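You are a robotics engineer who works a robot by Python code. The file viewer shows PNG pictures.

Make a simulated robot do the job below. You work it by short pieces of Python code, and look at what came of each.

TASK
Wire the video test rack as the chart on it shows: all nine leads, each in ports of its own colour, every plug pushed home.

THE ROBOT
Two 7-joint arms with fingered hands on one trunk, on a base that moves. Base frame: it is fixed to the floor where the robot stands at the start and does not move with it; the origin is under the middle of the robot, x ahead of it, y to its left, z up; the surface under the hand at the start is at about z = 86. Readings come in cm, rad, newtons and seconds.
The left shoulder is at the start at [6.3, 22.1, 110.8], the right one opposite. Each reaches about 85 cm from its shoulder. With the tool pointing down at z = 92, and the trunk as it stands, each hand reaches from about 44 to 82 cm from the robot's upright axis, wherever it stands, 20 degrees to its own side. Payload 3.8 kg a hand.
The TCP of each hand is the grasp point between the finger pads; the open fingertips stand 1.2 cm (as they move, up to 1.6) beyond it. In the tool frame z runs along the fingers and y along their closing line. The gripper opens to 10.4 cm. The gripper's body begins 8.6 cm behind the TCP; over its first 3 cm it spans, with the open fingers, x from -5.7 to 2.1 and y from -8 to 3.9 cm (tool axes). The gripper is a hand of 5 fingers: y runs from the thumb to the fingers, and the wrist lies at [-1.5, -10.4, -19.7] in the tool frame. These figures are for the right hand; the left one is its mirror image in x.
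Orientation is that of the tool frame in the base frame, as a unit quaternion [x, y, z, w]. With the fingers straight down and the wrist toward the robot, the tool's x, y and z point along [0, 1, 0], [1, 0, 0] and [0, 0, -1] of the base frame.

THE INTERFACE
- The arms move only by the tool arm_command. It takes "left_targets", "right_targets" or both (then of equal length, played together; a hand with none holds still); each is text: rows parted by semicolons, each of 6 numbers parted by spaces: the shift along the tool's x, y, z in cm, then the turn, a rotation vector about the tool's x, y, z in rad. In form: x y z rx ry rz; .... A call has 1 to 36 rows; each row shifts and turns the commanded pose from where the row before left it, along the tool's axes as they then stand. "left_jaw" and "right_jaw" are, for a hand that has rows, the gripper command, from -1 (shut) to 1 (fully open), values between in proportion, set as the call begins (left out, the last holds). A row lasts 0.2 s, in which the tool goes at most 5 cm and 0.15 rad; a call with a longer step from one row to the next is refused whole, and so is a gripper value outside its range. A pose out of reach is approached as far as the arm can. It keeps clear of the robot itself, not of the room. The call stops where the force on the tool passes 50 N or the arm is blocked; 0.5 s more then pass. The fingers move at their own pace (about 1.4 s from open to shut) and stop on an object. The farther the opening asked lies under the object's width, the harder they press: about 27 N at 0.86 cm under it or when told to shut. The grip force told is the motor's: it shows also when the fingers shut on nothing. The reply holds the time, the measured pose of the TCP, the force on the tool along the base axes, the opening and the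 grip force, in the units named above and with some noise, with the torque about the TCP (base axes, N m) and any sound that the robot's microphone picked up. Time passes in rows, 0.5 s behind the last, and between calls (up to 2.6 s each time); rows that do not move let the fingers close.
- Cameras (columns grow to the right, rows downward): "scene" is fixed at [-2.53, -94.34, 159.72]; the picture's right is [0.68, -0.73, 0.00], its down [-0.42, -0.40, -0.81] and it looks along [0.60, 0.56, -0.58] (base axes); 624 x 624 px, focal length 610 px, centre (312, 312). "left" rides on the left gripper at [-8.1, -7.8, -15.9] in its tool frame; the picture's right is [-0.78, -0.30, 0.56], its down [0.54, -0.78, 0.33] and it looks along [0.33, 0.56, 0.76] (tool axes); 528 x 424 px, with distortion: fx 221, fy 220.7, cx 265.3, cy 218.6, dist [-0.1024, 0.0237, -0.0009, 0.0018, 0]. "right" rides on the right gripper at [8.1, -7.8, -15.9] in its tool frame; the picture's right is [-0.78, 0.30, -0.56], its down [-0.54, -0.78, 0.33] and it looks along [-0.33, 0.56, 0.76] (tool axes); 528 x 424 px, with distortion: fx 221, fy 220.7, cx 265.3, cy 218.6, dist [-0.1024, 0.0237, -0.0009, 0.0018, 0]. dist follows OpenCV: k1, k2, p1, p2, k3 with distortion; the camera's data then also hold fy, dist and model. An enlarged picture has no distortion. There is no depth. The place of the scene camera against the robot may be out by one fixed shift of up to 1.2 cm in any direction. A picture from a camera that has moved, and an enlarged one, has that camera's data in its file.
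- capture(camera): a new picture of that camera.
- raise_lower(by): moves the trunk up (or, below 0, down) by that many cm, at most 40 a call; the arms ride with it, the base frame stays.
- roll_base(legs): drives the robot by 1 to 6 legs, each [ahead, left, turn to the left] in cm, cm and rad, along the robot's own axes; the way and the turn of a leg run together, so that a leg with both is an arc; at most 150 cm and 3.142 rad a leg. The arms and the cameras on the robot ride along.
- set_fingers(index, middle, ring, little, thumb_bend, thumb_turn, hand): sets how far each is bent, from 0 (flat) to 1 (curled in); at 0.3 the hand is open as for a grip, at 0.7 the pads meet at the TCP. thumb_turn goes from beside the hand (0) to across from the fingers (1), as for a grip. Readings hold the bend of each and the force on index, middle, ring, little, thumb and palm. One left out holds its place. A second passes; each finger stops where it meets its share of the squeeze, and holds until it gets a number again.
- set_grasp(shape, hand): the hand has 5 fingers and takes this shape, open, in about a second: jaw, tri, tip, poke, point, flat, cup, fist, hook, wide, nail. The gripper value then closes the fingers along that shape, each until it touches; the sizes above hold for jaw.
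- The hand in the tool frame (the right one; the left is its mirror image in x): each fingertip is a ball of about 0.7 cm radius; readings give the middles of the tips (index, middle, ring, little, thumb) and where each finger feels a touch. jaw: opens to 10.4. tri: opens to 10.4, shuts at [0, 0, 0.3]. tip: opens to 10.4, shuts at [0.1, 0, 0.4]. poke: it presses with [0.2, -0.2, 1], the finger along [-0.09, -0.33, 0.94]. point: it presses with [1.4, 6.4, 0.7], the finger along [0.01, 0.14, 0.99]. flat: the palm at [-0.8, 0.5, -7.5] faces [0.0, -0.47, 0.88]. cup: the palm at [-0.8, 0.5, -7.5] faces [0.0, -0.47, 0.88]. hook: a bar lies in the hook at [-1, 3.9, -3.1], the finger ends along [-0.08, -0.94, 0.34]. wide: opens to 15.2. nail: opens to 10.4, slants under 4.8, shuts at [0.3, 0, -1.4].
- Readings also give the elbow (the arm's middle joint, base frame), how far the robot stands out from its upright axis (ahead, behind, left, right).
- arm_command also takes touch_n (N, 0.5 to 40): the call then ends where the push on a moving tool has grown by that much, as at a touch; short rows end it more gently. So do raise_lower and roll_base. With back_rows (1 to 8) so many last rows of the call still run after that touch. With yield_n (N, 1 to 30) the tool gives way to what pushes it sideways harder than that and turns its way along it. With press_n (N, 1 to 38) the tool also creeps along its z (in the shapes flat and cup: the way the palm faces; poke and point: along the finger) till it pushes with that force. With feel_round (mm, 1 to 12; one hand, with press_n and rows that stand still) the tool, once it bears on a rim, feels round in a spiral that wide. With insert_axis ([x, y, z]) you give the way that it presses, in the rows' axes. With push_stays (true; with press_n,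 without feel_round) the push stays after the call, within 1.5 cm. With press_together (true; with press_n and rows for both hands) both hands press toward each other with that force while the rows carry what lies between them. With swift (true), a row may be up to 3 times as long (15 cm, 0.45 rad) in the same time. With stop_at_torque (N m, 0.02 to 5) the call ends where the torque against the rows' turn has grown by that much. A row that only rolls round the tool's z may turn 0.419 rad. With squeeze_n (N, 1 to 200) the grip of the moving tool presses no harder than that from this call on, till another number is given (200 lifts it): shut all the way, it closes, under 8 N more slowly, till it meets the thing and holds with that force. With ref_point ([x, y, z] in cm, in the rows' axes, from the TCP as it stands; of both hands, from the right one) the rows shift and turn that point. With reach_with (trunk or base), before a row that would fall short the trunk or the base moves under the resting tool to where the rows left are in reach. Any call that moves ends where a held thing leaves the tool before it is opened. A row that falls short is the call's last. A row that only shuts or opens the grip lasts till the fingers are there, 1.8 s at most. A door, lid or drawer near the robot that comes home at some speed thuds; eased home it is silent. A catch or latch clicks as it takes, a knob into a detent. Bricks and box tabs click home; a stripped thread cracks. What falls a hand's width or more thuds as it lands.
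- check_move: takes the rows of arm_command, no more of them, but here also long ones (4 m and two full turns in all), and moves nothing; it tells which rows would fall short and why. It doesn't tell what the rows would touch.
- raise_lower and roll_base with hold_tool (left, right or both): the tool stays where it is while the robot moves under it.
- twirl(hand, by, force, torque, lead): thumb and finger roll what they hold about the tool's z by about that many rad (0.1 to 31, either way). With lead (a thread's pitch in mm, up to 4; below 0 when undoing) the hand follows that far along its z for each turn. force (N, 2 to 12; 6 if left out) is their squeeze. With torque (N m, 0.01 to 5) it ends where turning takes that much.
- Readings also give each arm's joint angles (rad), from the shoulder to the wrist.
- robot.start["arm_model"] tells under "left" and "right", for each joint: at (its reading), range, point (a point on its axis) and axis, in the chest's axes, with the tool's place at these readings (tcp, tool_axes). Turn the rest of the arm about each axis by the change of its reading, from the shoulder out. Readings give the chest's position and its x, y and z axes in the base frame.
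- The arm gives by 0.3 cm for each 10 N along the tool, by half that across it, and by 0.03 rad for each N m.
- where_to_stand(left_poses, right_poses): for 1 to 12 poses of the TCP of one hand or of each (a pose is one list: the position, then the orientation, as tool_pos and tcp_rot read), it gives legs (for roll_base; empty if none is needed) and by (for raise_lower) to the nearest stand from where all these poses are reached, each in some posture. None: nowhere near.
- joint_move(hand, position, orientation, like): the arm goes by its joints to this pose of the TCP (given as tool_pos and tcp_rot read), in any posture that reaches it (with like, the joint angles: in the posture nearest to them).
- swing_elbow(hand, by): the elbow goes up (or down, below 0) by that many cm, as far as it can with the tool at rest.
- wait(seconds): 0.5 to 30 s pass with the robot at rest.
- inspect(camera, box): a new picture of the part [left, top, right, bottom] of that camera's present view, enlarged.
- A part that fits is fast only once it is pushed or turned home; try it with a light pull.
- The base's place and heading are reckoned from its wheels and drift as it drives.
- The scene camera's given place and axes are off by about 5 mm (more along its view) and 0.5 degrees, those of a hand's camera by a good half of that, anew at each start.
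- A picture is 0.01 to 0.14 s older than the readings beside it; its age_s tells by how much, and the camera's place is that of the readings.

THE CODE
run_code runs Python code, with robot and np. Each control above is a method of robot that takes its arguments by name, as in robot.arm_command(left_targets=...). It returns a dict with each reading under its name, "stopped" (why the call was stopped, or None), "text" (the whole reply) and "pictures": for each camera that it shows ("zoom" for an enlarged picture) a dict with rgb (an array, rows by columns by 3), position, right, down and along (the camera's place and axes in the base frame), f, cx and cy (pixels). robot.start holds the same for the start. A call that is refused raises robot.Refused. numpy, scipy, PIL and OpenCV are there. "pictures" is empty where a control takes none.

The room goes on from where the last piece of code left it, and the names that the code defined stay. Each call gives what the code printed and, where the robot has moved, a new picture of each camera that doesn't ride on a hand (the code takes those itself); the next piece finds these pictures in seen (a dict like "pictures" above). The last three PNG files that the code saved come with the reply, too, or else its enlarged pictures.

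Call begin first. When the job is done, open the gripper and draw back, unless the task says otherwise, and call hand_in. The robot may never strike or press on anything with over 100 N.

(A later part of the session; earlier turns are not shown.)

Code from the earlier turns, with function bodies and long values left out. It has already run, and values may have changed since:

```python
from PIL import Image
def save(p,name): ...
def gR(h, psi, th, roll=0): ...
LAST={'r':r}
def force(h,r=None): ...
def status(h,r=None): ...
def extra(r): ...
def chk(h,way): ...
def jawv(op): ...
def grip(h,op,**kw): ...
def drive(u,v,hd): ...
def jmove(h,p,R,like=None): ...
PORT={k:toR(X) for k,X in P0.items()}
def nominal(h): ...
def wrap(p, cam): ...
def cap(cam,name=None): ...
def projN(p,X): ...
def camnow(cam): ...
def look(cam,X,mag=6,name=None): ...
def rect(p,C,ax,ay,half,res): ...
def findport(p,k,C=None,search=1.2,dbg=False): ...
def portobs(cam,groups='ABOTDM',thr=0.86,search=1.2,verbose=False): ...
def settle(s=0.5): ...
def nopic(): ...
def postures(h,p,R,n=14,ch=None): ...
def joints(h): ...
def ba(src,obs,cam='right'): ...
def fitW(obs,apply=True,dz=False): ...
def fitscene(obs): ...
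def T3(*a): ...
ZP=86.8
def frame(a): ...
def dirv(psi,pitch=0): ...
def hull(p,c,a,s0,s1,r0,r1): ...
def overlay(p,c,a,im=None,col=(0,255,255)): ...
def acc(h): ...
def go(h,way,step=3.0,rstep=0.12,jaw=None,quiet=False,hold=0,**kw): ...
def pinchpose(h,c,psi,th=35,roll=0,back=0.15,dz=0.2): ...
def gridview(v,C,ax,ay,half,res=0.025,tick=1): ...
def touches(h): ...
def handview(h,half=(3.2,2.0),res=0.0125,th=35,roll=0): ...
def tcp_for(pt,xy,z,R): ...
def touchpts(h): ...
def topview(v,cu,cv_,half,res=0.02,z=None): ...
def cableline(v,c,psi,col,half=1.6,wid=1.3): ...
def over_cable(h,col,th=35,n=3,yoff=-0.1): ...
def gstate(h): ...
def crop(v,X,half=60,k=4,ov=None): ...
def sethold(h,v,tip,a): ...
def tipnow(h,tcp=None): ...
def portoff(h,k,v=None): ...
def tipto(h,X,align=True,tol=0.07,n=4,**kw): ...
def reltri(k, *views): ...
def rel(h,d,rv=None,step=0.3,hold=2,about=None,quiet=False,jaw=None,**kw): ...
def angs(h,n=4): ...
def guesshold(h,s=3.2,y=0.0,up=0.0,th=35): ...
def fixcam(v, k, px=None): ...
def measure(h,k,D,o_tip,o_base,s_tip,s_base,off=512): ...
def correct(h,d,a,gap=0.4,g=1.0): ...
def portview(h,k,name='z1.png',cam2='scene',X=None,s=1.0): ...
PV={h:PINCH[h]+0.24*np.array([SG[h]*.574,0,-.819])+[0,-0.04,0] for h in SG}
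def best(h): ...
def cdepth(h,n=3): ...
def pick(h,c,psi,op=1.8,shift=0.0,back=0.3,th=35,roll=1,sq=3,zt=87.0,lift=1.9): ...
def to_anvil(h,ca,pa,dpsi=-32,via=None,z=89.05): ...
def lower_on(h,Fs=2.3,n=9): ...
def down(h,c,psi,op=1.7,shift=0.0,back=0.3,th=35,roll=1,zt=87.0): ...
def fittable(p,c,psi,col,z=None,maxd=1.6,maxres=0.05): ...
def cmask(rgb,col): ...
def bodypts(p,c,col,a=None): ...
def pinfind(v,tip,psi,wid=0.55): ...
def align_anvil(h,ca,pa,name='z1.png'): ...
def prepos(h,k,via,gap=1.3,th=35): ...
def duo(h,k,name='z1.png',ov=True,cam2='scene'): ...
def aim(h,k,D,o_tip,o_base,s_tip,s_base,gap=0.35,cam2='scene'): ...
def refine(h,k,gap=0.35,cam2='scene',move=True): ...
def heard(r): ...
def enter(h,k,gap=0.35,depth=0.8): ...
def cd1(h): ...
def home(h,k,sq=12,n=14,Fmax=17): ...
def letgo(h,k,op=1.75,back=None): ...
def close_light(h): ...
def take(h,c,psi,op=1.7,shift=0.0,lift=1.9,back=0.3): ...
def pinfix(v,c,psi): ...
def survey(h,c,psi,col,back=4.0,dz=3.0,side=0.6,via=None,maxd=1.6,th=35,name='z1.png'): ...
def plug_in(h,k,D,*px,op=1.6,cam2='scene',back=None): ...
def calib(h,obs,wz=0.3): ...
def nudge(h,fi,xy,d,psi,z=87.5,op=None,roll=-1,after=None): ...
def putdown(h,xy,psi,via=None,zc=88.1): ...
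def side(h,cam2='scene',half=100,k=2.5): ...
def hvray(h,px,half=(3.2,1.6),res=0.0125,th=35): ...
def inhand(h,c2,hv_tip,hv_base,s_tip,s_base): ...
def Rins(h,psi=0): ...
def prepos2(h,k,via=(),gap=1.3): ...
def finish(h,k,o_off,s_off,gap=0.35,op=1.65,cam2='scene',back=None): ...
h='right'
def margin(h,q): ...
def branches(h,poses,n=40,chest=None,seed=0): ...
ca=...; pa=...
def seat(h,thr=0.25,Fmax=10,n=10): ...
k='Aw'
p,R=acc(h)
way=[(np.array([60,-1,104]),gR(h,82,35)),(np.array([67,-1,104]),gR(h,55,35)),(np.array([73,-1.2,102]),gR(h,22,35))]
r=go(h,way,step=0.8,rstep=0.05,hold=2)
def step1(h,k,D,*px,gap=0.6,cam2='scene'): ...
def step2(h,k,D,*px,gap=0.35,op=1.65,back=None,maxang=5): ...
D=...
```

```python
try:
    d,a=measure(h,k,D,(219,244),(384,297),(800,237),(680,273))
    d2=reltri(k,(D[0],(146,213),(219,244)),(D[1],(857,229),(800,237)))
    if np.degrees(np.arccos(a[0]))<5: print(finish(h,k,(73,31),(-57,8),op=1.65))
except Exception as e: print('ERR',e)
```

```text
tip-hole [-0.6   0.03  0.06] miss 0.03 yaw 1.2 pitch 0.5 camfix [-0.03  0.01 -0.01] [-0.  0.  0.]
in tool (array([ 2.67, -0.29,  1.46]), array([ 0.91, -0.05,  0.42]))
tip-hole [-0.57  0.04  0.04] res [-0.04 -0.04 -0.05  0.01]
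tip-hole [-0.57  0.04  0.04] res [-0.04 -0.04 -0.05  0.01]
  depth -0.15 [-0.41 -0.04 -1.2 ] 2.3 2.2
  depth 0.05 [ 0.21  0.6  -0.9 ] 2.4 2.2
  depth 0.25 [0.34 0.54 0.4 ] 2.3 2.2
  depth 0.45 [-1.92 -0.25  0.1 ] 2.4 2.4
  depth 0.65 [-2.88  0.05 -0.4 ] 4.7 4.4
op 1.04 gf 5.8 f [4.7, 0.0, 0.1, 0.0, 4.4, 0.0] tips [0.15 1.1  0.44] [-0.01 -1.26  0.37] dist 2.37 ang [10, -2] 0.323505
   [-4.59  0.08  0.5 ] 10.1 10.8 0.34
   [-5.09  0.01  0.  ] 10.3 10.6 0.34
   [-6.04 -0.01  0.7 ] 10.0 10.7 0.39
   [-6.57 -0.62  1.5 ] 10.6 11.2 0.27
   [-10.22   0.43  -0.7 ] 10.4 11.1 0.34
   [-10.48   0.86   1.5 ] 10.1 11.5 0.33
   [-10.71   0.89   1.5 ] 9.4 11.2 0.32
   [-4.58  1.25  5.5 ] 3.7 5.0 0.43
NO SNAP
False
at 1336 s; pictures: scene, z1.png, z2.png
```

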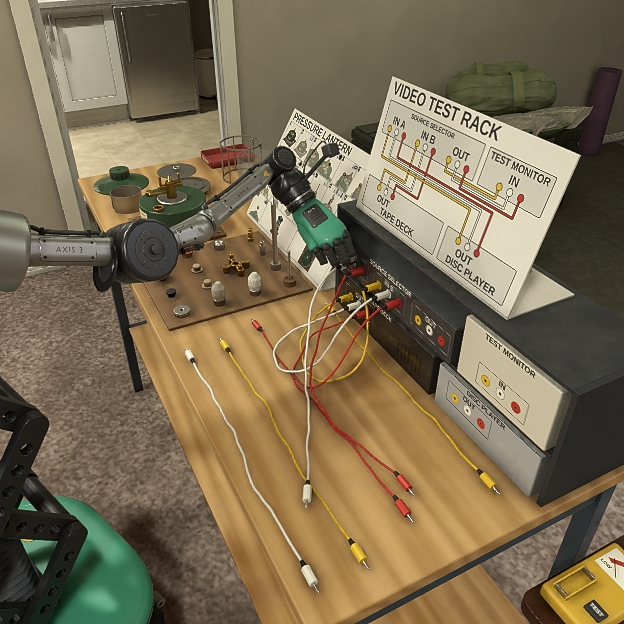

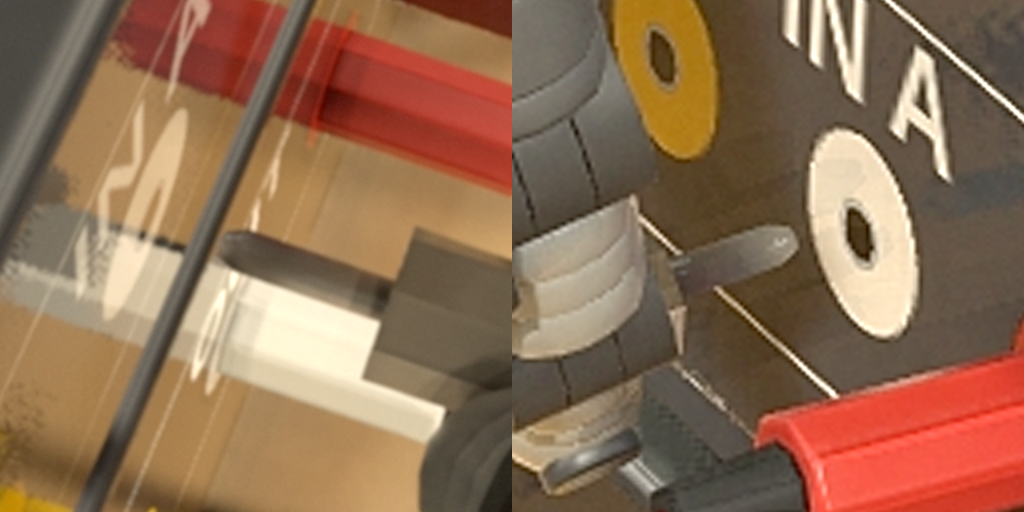

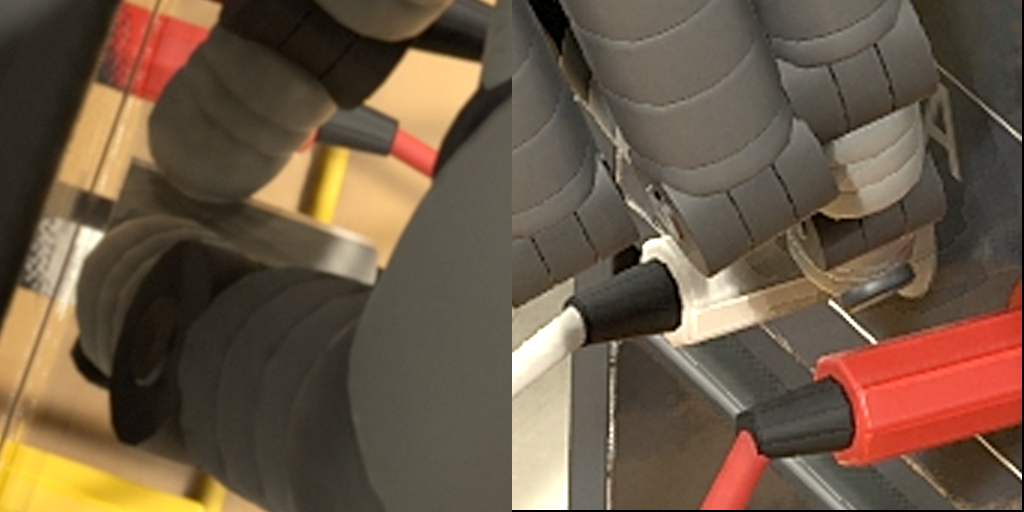

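```python
F=force(h); rel(h,[-0.12,0,0.05],step=0.1,hold=3)
r=grip(h,1.65,squeeze_n=3); r=settle(0.8); print(force(h),r[h+'_finger forces'],gstate(h))
p,R=best(h); print('pinch pt - port',p+R@PV[h]-PORT[k])
portview(h,k,'z1.png')
```

```text
[82.44 -1.68 99.84] F [-1.42 -0.18  2.9 ] 3.0 4.2
[-0.45  0.37  0.3 ] [0.2, 0.0, 0.1, 0.0, 0.5, 0.1] op 1.53 gf 0.2 f [0.2, 0.0, 0.1, 0.0, 0.5, 0.1] tips [0.11 1.07 0.35] [ 0.09 -1.36  0.19] dist 2.44 ang [19]
pinch pt - port [-0.99 -0.14  0.34]
at 1343 s; pictures: scene, z1.png
```

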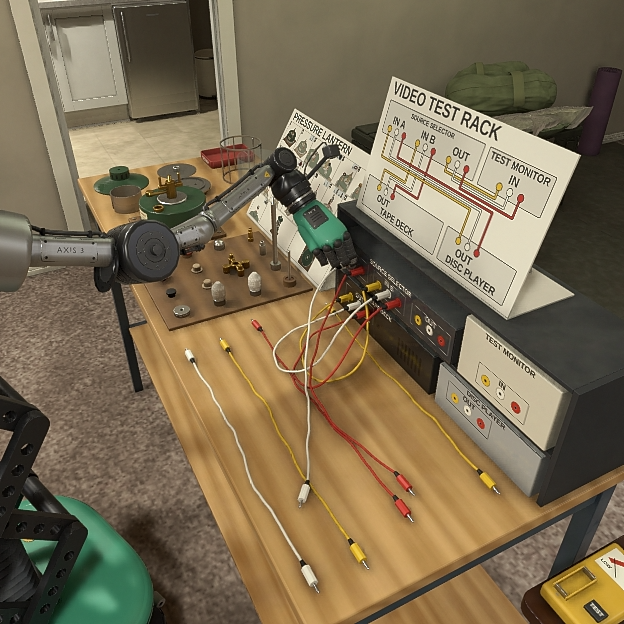

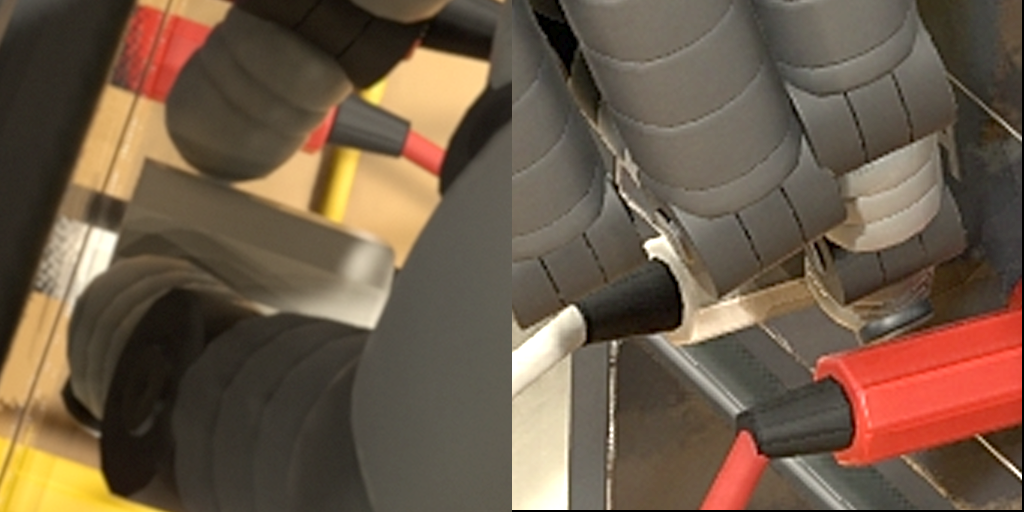

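```python
def regrip(h,k,back=2.0,rv=None):
    p,R=best(h); d=PORT[k]+[-back,0,-0.03]-(p+R@PV[h]); print('move',d)
    rel(h,[d[0],d[1],0],rv=rv,about=PV[h],step=0.2,hold=3,touch_n=3)
    for i in range(3):
        p,R=best(h); d=PORT[k]+[-back,0,-0.03]-(p+R@PV[h]); print('left',d)
        if np.abs(d).max()<0.09: break
        r=rel(h,d,step=0.15,hold=3,touch_n=3)
        if r['stopped']: break
regrip(h,k,rv=[0,-7,0])
portview(h,k,'z1.png')
r=grip(h,0.3,squeeze_n=6); r=settle(0.6); print(force(h),gstate(h),cdepth(h,3))
portview(h,k,'z2.png')
```

```text
move [-1.01  0.14 -0.37]
   [81.51 -1.59 99.5 ] F [-0.16  0.16 -0.1 ] 0.3 0.2
left [-0.07  0.15 -0.3 ]
   [81.42 -1.51 99.45] F [ 0.47 -1.64  1.  ] 1.7 0.1
left [-0.02 -0.1  -0.25]
   [81.44 -1.54 98.95] F [ 0.7 -2.3  0.9] 1.9 0.3
left [-0.02  0.08  0.19]
   [81.46 -1.35 99.1 ] F [-0.36 -3.2  -0.4 ] 2.3 0.1
[ 0.76 -0.05  0.4 ] op 1.13 gf 5.8 f [5.3, 0.0, 0.0, 0.1, 5.3, 0.0] tips [0.09 1.33 0.4 ] [-0.06 -0.96  0.19] dist 2.30 ang [0, -1] 0.27530999999999994
at 1354 s; pictures: scene, z1.png, z2.png
```

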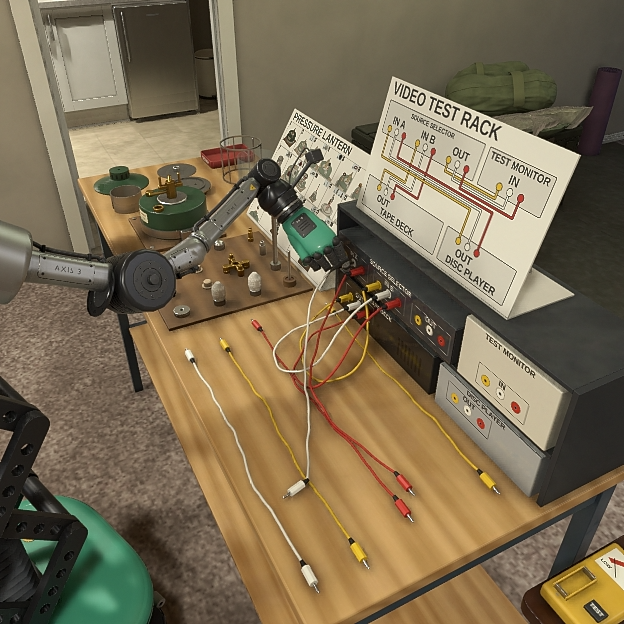

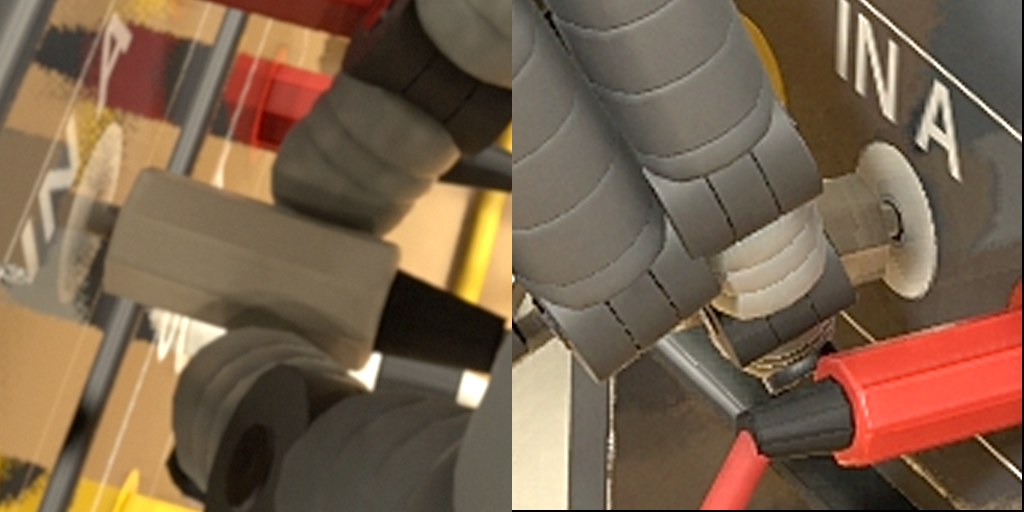

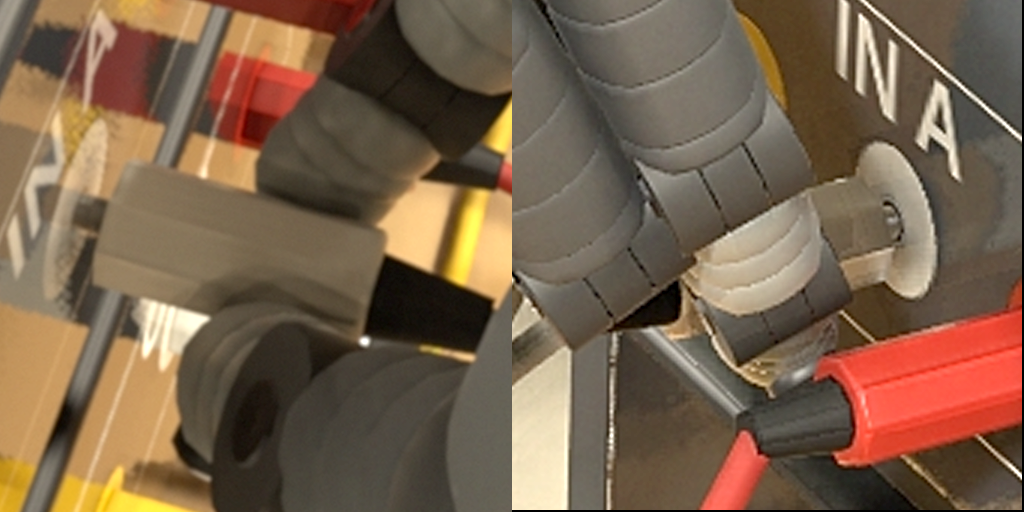

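```python
if home(h,k,sq=13): letgo(h,k,op=1.7); print('home')
else: print('NO SNAP')
```

```text
[-1.75  0.76  1.1 ] 11.6 11.8 0.31
   [-3.82 -0.29 -0.2 ] 11.9 11.6 0.29
   [-5.64  0.66 -0.5 ] 12.2 12.4 0.19
   [-8.38 -0.3   0.1 ] 12.4 12.1 0.32
   [-9.59  0.12 -1.9 ] 12.1 12.2 0.23
  ! ['heard: snap']
   [-9.66  0.63  0.2 ] 11.8 12.4 0.32
 open [-0.02 -0.85  0.8 ] [0.1, 0.1, 0.0, 0.0, 0.1, 0.1]
home
at 1375 s; pictures: scene, z2.png, z3.png
```

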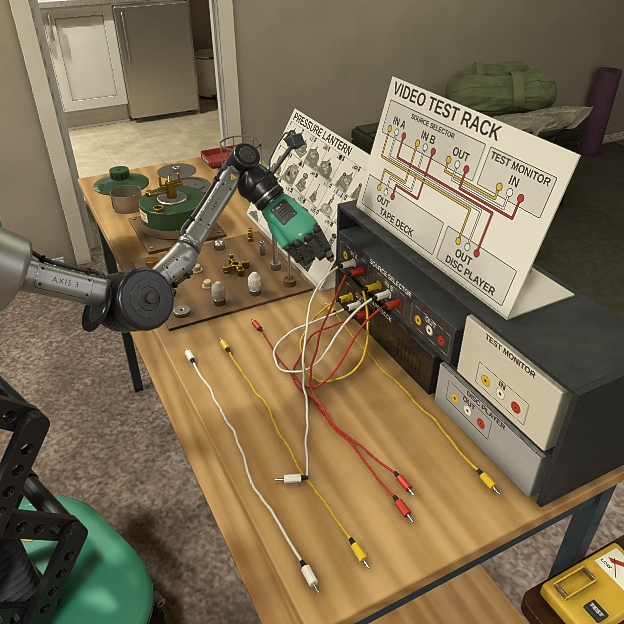

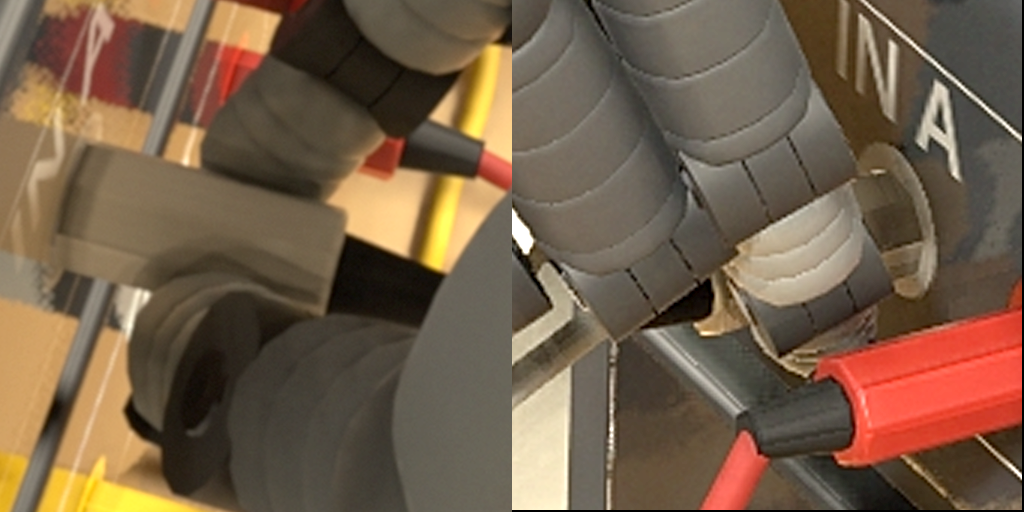

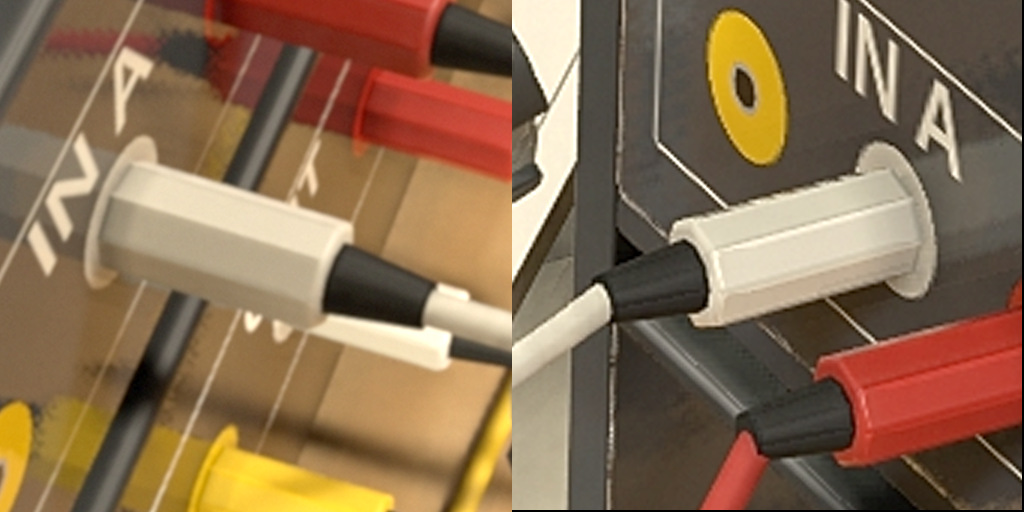

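```python
p,R=acc(h)
go(h,[(p+[-3,1,3],R),(np.array([68,1,105]),gR(h,50,35)),(np.array([60,0,104]),gR(h,80,35))],step=2,rstep=0.1,hold=1); joints(h)
v=look('scene',[58,-34,87],4,'z1.png'); settle(3); v2=look('scene',[58,-34,87],4)
Image.fromarray(topview(v2,60,-36,(14,12),0.04)).save('z2.png')
look('scene',[70,-14,93],2.4,'z3.png')
```

```text
right p [ 60.05   0.26 104.16] F [-0.89  0.11  1.1 ] op 1.72 gf 0.0 stop None err [0.05 0.26 0.16] 0.22
   q [-0.03  0.69  0.22  2.29  0.68 -1.32  1.07] elbow [ 24.89 -27.58 102.93] chest z 125.31
at 1382 s; pictures: scene, z1.png, z2.png, z3.png
```

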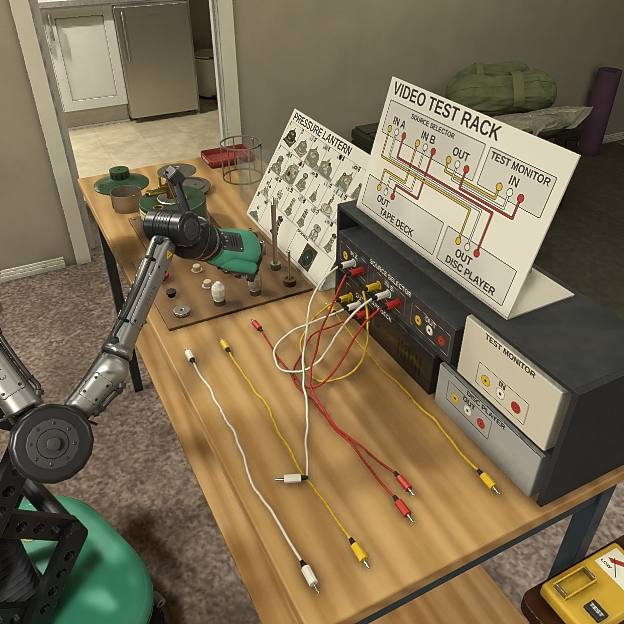

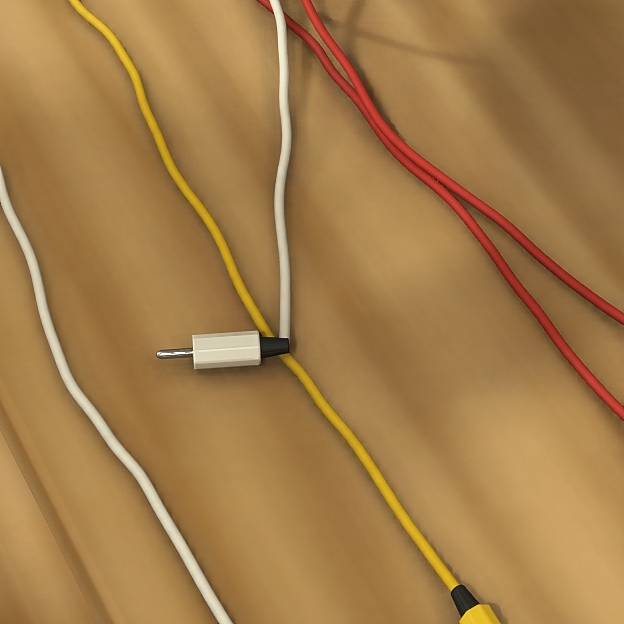

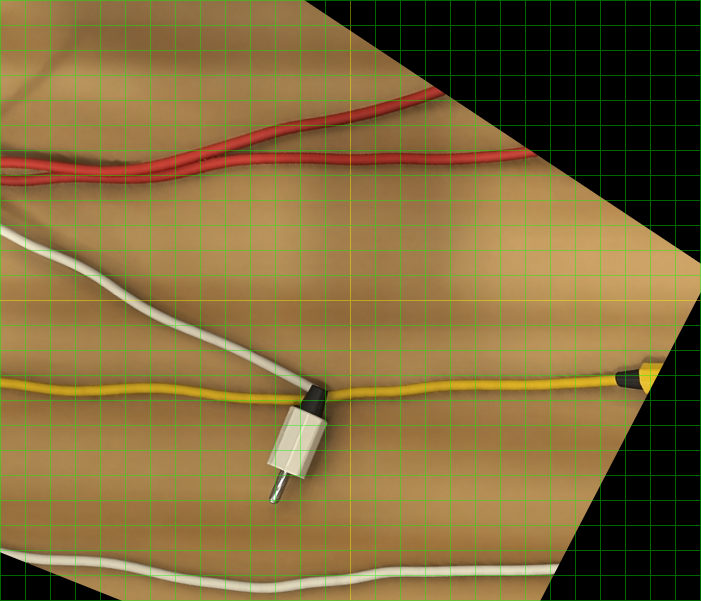

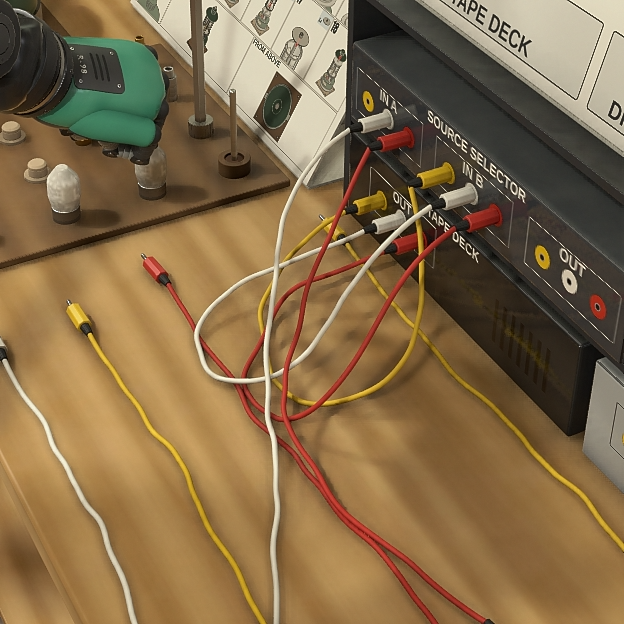

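```python
cw=np.array([54.3,-33.9,ZP])
p1,R1=pinchpose(h,cw,-23,35,1,back=0.3); p2,R2=pinchpose(h,[62,-35.5,ZP],90,35,1,back=0.3)
way=[(np.array([60,-15,104.]),gR(h,50,35)),(np.array([56,-30,98.]),gR(h,0,35)),(p1+[0,0,4],R1),(p1,R1),(p1+[3,0,2],gR(h,30,35)),(p2+[0,0,2],R2),(p2,R2)]
print(chk(h,way))
B=branches(h,[(p1,R1),(p1+[3,0,2],gR(h,30,35)),(p2,R2)],n=8)
```

```text
every row is in reach
right fingertips at the last pose, as now bent (base frame): [[48.6, -55.6, 87.0], [45.7, -58.5, 90.7], [44.8, -60.1, 90.5], [44.2, -61.2, 90.3], [45.6, -54.6, 87.1]]
min margin [0.13 0.33 0.37]
    [ 1.77 -0.13  2.44  2.02  0.65 -0.21 -1.25] elbow [ 43.47   2.22 127.29]
    [ 1.62  0.09  2.23  2.03 -0.26 -1.13 -1.12] elbow [ 45.62  -4.51 123.44]
    [ 1.21  0.57  2.02  1.03 -0.64 -1.64 -1.26] elbow [ 42.59 -19.4  114.81]
min margin [0.03 0.27 0.3 ]
    [ 1.5  -0.37  2.18  2.02 -0.72 -0.23  0.38] elbow [ 39.79   7.68 120.13]
    [ 1.25 -0.13  2.    2.03 -0.13 -1.21 -0.7 ] elbow [ 41.65   0.63 113.56]
    [ 1.04  0.51  1.85  1.03 -0.35 -1.71 -1.13] elbow [ 41.14 -18.65 111.24]
min margin [0.14 0.37 0.34]
    [ 1.64 -0.26  2.32  2.02 -0.1  -0.16 -0.37] elbow [ 41.83   5.4  123.78]
    [ 1.43 -0.04  2.12  2.03 -0.2  -1.17 -0.9 ] elbow [ 44.02  -1.28 118.26]
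    [ 1.14  0.54  1.95  1.03 -0.52 -1.67 -1.21] elbow [ 42.1  -18.99 113.34]
min margin [0.04 0.38 0.13]
    [ 1.17  1.62 -1.86  2.02  0.56 -1.5  -2.97] elbow [ 27.91 -37.03 123.79]
    [-0.25  2.07 -0.92  2.03 -0.28 -0.71 -2.62] elbow [ 31.09 -33.14 135.97]
    [-1.02  1.83 -0.21  1.03 -2.36 -0.87 -1.31] elbow [ 33.61 -33.95 125.85]
at 1382 s; pictures: scene
```

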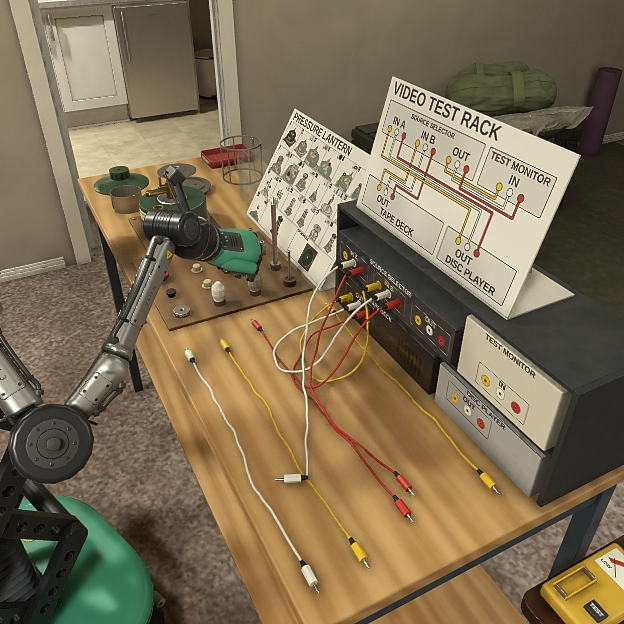

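```python
r=go(h,[(np.array([60,-15,105.]),gR(h,50,35)),(np.array([56,-30,99.]),gR(h,0,35))],step=2,rstep=0.08,hold=1); joints(h)
ps,Rs=pinchpose(h,cw,-23,35,0,back=3.0,dz=4.0); ps=ps-0.6*Rs[:,1]
if not r['stopped']:
    r=go(h,[(ps,Rs)],step=1.5,rstep=0.06,hold=3); joints(h)
    v=look(h,cw,4.5); save(v,'z1.png')
    try:
        c,psi=fittable(v,cw,157,'w'); c=pinfix(v,c,psi); Image.fromarray(overlay(v,c,dirv(psi))).save('z1.png')
        p1,R1=pinchpose(h,c,psi-180,35,1,back=0.3); p1[2]=87
        print(chk(h,[(p1+[0,0,4],R1),(p1,R1),(p1+[0,0,2],R1),(p1+[3,0,2],gR(h,30,35)),(p2+[0,0,2],R2),(p2,R2)]))
    except Exception as e: print('ERR',e)
```

```text
right p [ 56.2  -30.13  98.85] F [0.12 0.26 0.6 ] op 1.72 gf 0.1 stop None err [ 0.2  -0.13 -0.15] 0.22
   q [-0.31  0.37  0.6   2.31 -0.15 -1.62  1.73] elbow [ 14.35 -23.5   99.67] chest z 125.35
right p [ 51.33 -32.18  91.22] F [ 0.13 -0.38 -0.5 ] op 1.72 gf 0.1 stop None err [-0.19  0.    0.16] 0.32
   q [-0.32  0.2   0.48  2.19 -0.48 -1.67  2.06] elbow [ 12.15 -19.4   97.86] chest z 125.41
plug w [ 54.27 -34.1   86.8 ] psi 157.2 res 0.042
  (no pin seen)
every row is in reach
right fingertips at the last pose, as now bent (base frame): [[48.3, -55.6, 87.0], [45.3, -58.4, 90.7], [44.5, -60.1, 90.5], [43.8, -61.2, 90.4], [45.3, -54.6, 87.1]]
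at 1388 s; pictures: scene, z1.png
```

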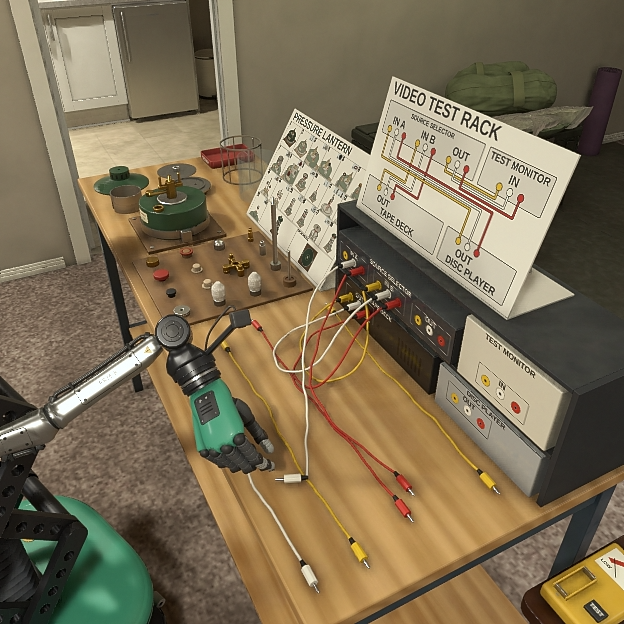

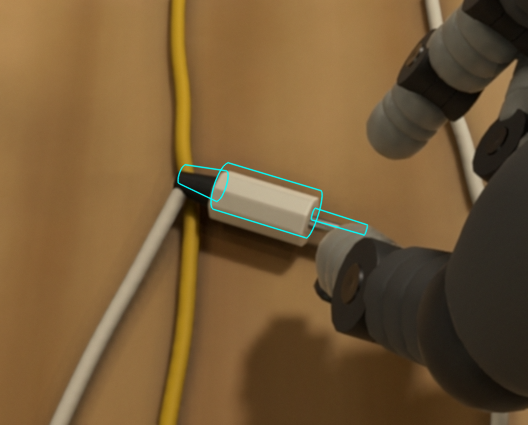

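```python
try:
    c=np.array([54.33,-33.92,ZP])
    take(h,c,-23,op=1.75,back=0.1,lift=1.2); joints(h)
    p1,R1=acc(h)
    via=[(np.array([58,-34.3,88.7]),gR(h,20,35,1)),(np.array([61,-35,88.7]),gR(h,60,35,1))]
    r=go(h,via,step=0.5,rstep=0.05,hold=2); print(gstate(h)); joints(h)
    Image.fromarray(handview(h,half=(3.2,1.6))).save('z1.png')
    if not r['stopped'] and min(LAST['r'][h+'_finger forces'][i] for i in (0,4))>0.8:
        putdown(h,[62,-35.5],92); joints(h)
    cap(h,'z3.png')
except Exception as e: print('ERR',e)
```

```text
! ["stopped in row 8 (right hand): the force on the tool changed by as much as was asked; the commanded pose now lies on the row's line, as far along as the tool got"]
 down z 87.33 [-0.19 -0.07  1.7 ] [0.1, 0.0, 0.0, 0.0, 2.1, 0.1]
 close 0.7 [ 0.24 -0.98  0.6 ] op 1.84 gf 3.1 f [0.6, 0.0, 0.0, 0.0, 0.7, 0.0] tips [0.13 1.24 0.33] [ 0.12 -1.4   0.22] dist 2.64 ang [66, 71] 0.8441825
 close 0.75 [-0.34 -0.23  1.4 ] op 1.84 gf 2.8 f [0.8, 0.0, 0.0, 0.0, 0.7, 0.1] tips [0.13 1.24 0.33] [ 0.12 -1.4   0.22] dist 2.64 ang [63, 69] 0.8147125
 close 0.6 [-0.94 -0.65  1.2 ] op 1.84 gf 3.2 f [0.7, 0.0, 0.1, 0.1, 0.7, 0.0] tips [0.13 1.24 0.33] [ 0.12 -1.4   0.22] dist 2.64 ang [55, 78] 0.8128749999999999
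 close 0.7 [-0.16  0.16  0.8 ] op 1.84 gf 2.7 f [0.7, 0.1, 0.1, 0.1, 0.6, 0.0] tips [0.13 1.24 0.33] [ 0.12 -1.4   0.22] dist 2.64 ang [59, 70] 0.7858375
ERR no light grip
at 1407 s; pictures: scene, 2423_zoom.png
```

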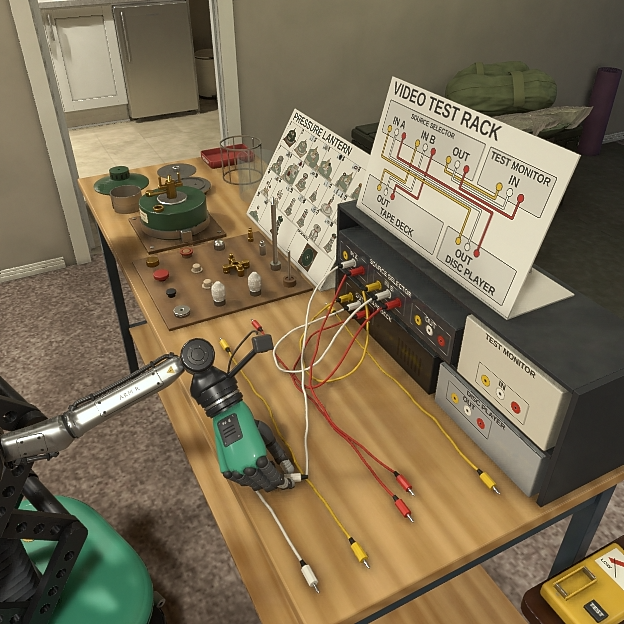

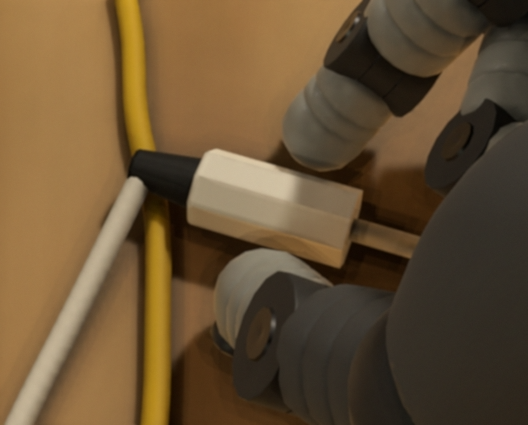

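```python
print(gstate(h),force(h),touches(h)); im0=handview(h,half=(3.2,1.6))
rel(h,[0,0,0.08],step=0.08,hold=3)
r=grip(h,0.7,squeeze_n=3); r=settle(0.8); print(force(h),gstate(h),cdepth(h,2),touches(h))
Image.fromarray(np.hstack([im0,handview(h,half=(3.2,1.6))])).save('z2.png')
```

```text
op 1.84 gf 2.4 f [0.8, 0.0, 0.1, 0.1, 0.7, 0.0] tips [0.13 1.24 0.33] [ 0.12 -1.4   0.22] dist 2.64 ang [66, 72] [0.4  0.67 1.1 ] ['right_touch: [[-0.37, 0.96, 0.78], -, -, -, [-0.34, -1.2, 0.69]]']
   [ 53.87 -33.86  87.15] F [-0.68  1.03  0.8 ] 0.7 0.7
[0.09 0.35 1.3 ] op 1.84 gf 3.2 f [0.7, 0.0, 0.0, 0.0, 0.7, 0.0] tips [0.13 1.24 0.33] [ 0.12 -1.4   0.22] dist 2.64 ang [61, 74] 0.8159725 ['right_touch: [[-0.37, 0.88, 0.77], -, -, -, [-0.31, -1.21, 0.7]]']
at 1410 s; pictures: scene, z2.png
```

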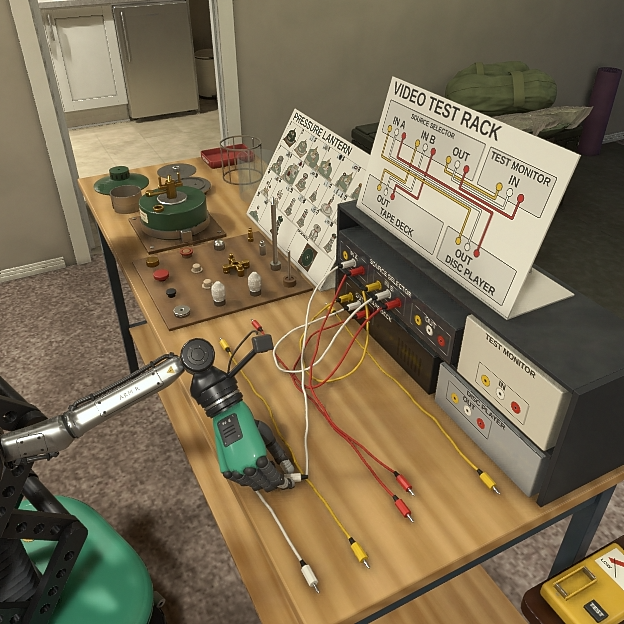

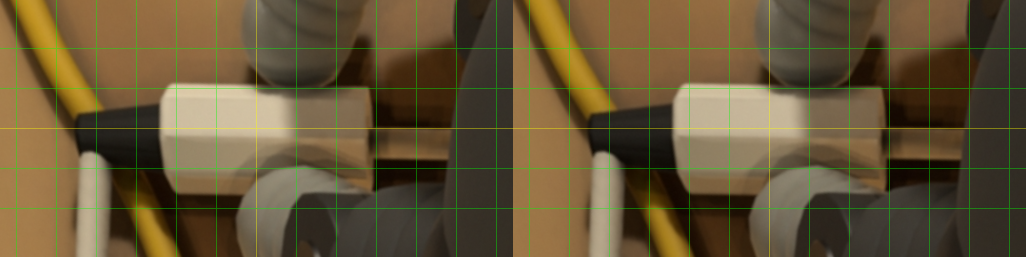

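```python
rel(h,[0,0,0.35],step=0.1,hold=4); print(gstate(h),cdepth(h,2),touches(h)); im0=handview(h,half=(3.2,1.6))
rel(h,[0,0,0.6],step=0.15,hold=4); print(gstate(h),cdepth(h,2),touches(h))
Image.fromarray(np.hstack([im0,handview(h,half=(3.2,1.6))])).save('z2.png')
```

```text
! ['stopped in row 7 (right hand): the held thing left the tool; the commanded pose is now the measured one']
   [ 53.94 -33.84  87.52] F [0.19 0.07 0.3 ] 0.1 0.0
op 1.30 gf 2.5 f [0.1, 0.0, 0.0, 0.1, 0.0, 0.1] tips [0.13 1.2  0.5 ] [-0.07 -1.4   0.26] dist 2.62 ang [] 0.5567975 ['right_touch: [[-0.14, 0.45, 0.62], -, -, -, [-0.14, -0.54, 0.58]]']
  ! ['stopped in row 5 (right hand): the held thing left the tool; the commanded pose is now the measured one']
   [ 54.06 -33.81  88.11] F [-0.07  0.5  -1.  ] 0.0 0.0
op 0.89 gf 3.1 f [0.0, 0.0, 0.0, 0.0, 0.0, 0.0] tips [0.11 0.84 0.34] [-0.02 -0.84  0.17] dist 1.69 ang [] None []
at 1415 s; pictures: scene, z2.png
```

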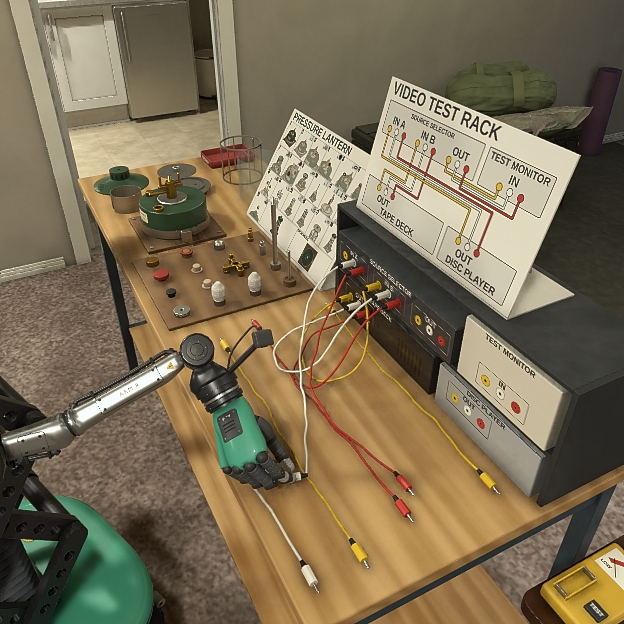

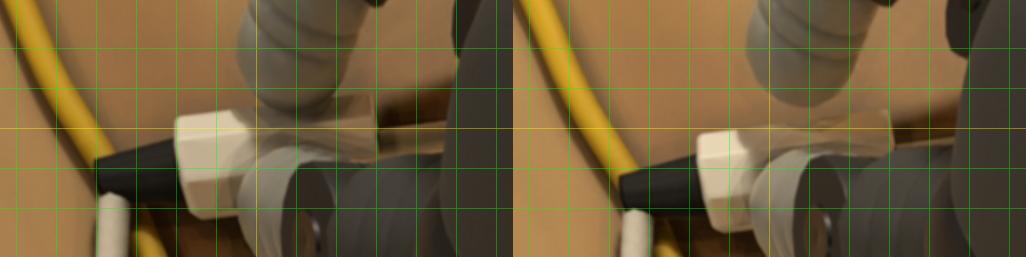

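```python
def close_light(h):
    for op in (0.7,0.6,0.75,0.5):
        r=grip(h,op,squeeze_n=3); r=settle(0.8); f=r[h+'_finger forces']; cd=cdepth(h,2); print(' close',op,force(h),gstate(h),cd)
        if 1.2<min(f[0],f[4]) and max(f[0],f[4])<4.6: return
        grip(h,max(1.7,LAST['r'][h+'_opening']+0.35)); settle(0.5)
    raise RuntimeError('no light grip')
rel(h,[0,0,1.5],step=0.5,quiet=True); grip(h,1.7)
ps,Rs=pinchpose(h,cw,-15,35,0,back=4.0,dz=3.5); ps=ps+0.3*Rs[:,1]
go(h,[(ps,Rs)],step=1.5,rstep=0.06,hold=3)
v=look(h,cw,5); Image.fromarray(topview(v,54.5,-34,(4,4),0.015)).save('z1.png')
v2=look('scene',cw,6); Image.fromarray(topview(v2,54.5,-34,(4,4),0.015)).save('z2.png')
for vv in (v,v2):
    try: print(fittable(vv,cw,165,'w'))
    except Exception as e: print('ERR',e)
```

```text
right p [ 50.21 -33.24  90.61] F [ 0.31  0.32 -0.4 ] op 1.68 gf 0.1 stop None err [ 0.1  -0.04  0.06] 0.27
plug w [ 54.49 -33.77  86.8 ] psi 168.2 res 0.063
ERR poor fit
plug w [ 54.34 -33.68  86.8 ] psi 164.9 res 0.021
(array([ 54.34, -33.68,  86.8 ]), np.float64(164.85964414765888))
at 1418 s; pictures: scene, z2.png, z1.png
```

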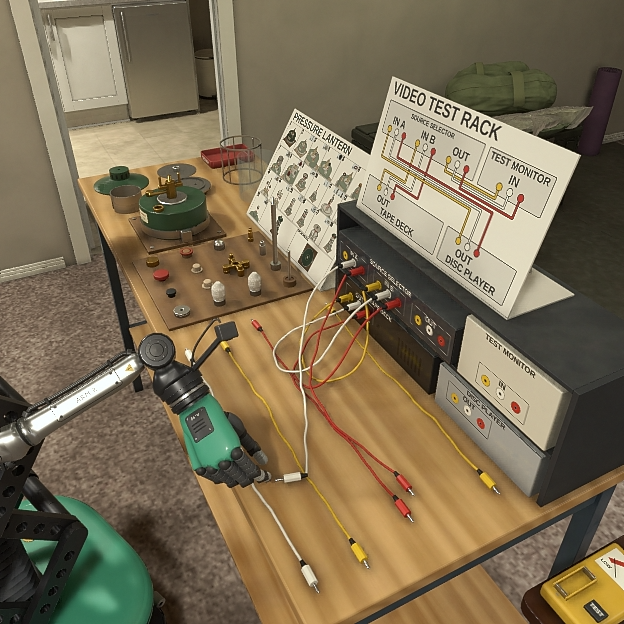

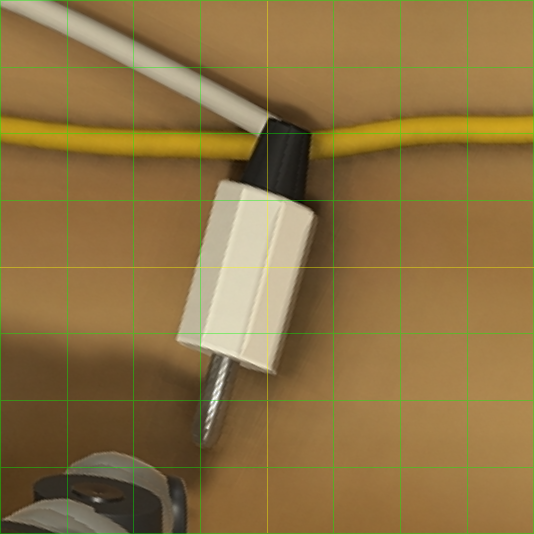

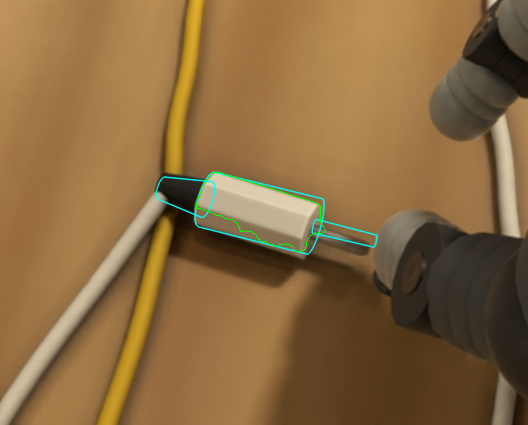

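```python
try:
    c=np.array([54.45,-33.68,ZP])
    take(h,c,-16,op=1.7,back=0.0,lift=1.2); joints(h)
except Exception as e: print('ERR',e)
```

```text
! ["stopped in row 7 (right hand): the force on the tool changed by as much as was asked; the commanded pose now lies on the row's line, as far along as the tool got"]
 down z 87.26 [ 1.08 -0.36  1.9 ] [1.3, 0.0, 0.0, 0.0, 0.5, 0.1]
 close 0.7 [0.14 0.79 2.7 ] op 1.01 gf 2.9 f [2.6, 0.0, 0.1, 0.0, 4.8, 0.0] tips [0.06 1.11 0.4 ] [ 0.16 -1.27  0.29] dist 2.38 ang [13, 49] 0.53508
 close 0.6 [0.06 0.44 4.  ] op 0.80 gf 3.1 f [3.1, 0.0, 0.1, 0.1, 4.0, 0.0] tips [0.05 0.97 0.35] [ 0.17 -1.31  0.31] dist 2.28 ang [40, 47] 0.5881574999999999
 held op 0.79 gf 3.1 f [2.3, 0.1, 0.0, 0.1, 2.6, 0.0] tips [0.1  1.13 0.48] [ 0.1  -1.27  0.27] dist 2.41 ang [11, 18] 0.451535
   q [-0.34  0.27  0.5   2.06 -0.37 -1.5   2.06] elbow [ 12.31 -21.23  98.57] chest z 125.41
at 1433 s; pictures: scene, z2.png
```

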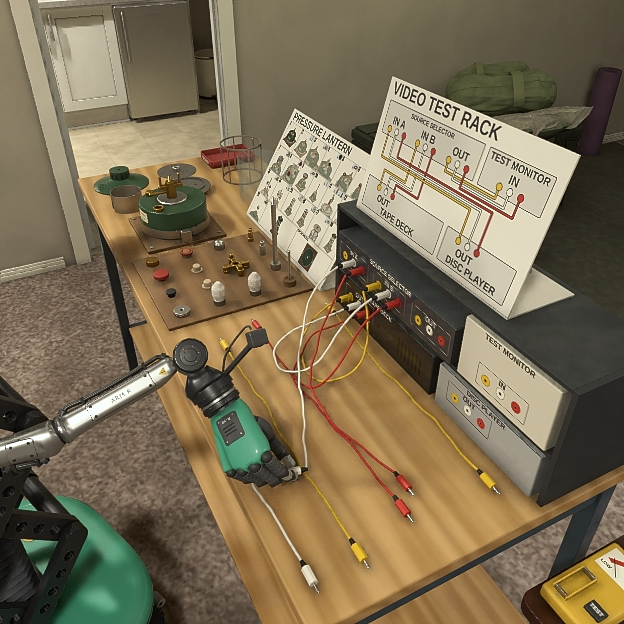

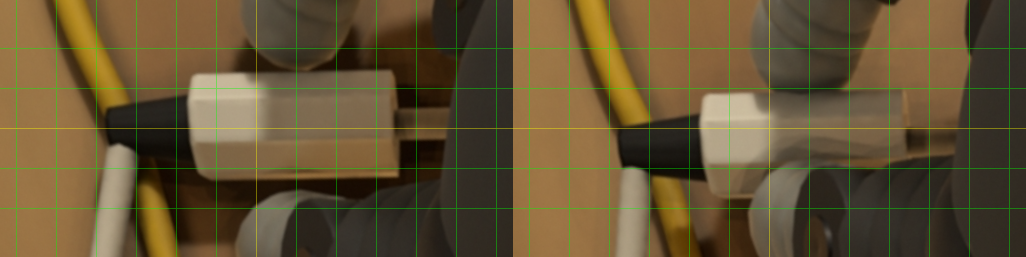

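```python
try:
    via=[(np.array([58,-34.6,88.6]),gR(h,25,35,1)),(np.array([61,-35.6,88.5]),gR(h,65,35,1))]
    r=go(h,via,step=0.5,rstep=0.05,hold=2); print(gstate(h)); joints(h)
    Image.fromarray(handview(h,half=(3.2,1.6))).save('z1.png')
    if not r['stopped'] and min(LAST['r'][h+'_finger forces'][i] for i in (0,4))>0.8:
        putdown(h,[62,-36],95); joints(h)
    cap(h,'z3.png')
except Exception as e: print('ERR',e)
```

```text
right p [ 61.11 -35.5   88.6 ] F [-0.79 -0.17 -1.5 ] op 0.77 gf 2.0 stop None err [0.11 0.1  0.1 ] 0.18
op 0.77 gf 2.0 f [2.2, 0.0, 0.0, 0.0, 2.3, 0.0] tips [0.11 0.96 0.42] [ 0.04 -1.14  0.3 ] dist 2.10 ang [24, 25]
   q [-0.76  0.89  0.72  1.52  1.59 -0.61  0.24] elbow [ 15.1  -36.12 111.84] chest z 125.42
   q [-0.29  1.07  0.5   0.99  1.96 -1.13 -0.53] elbow [ 24.56 -34.98 112.56] chest z 125.61
at 1446 s; pictures: scene, z1.png, z3.png
```

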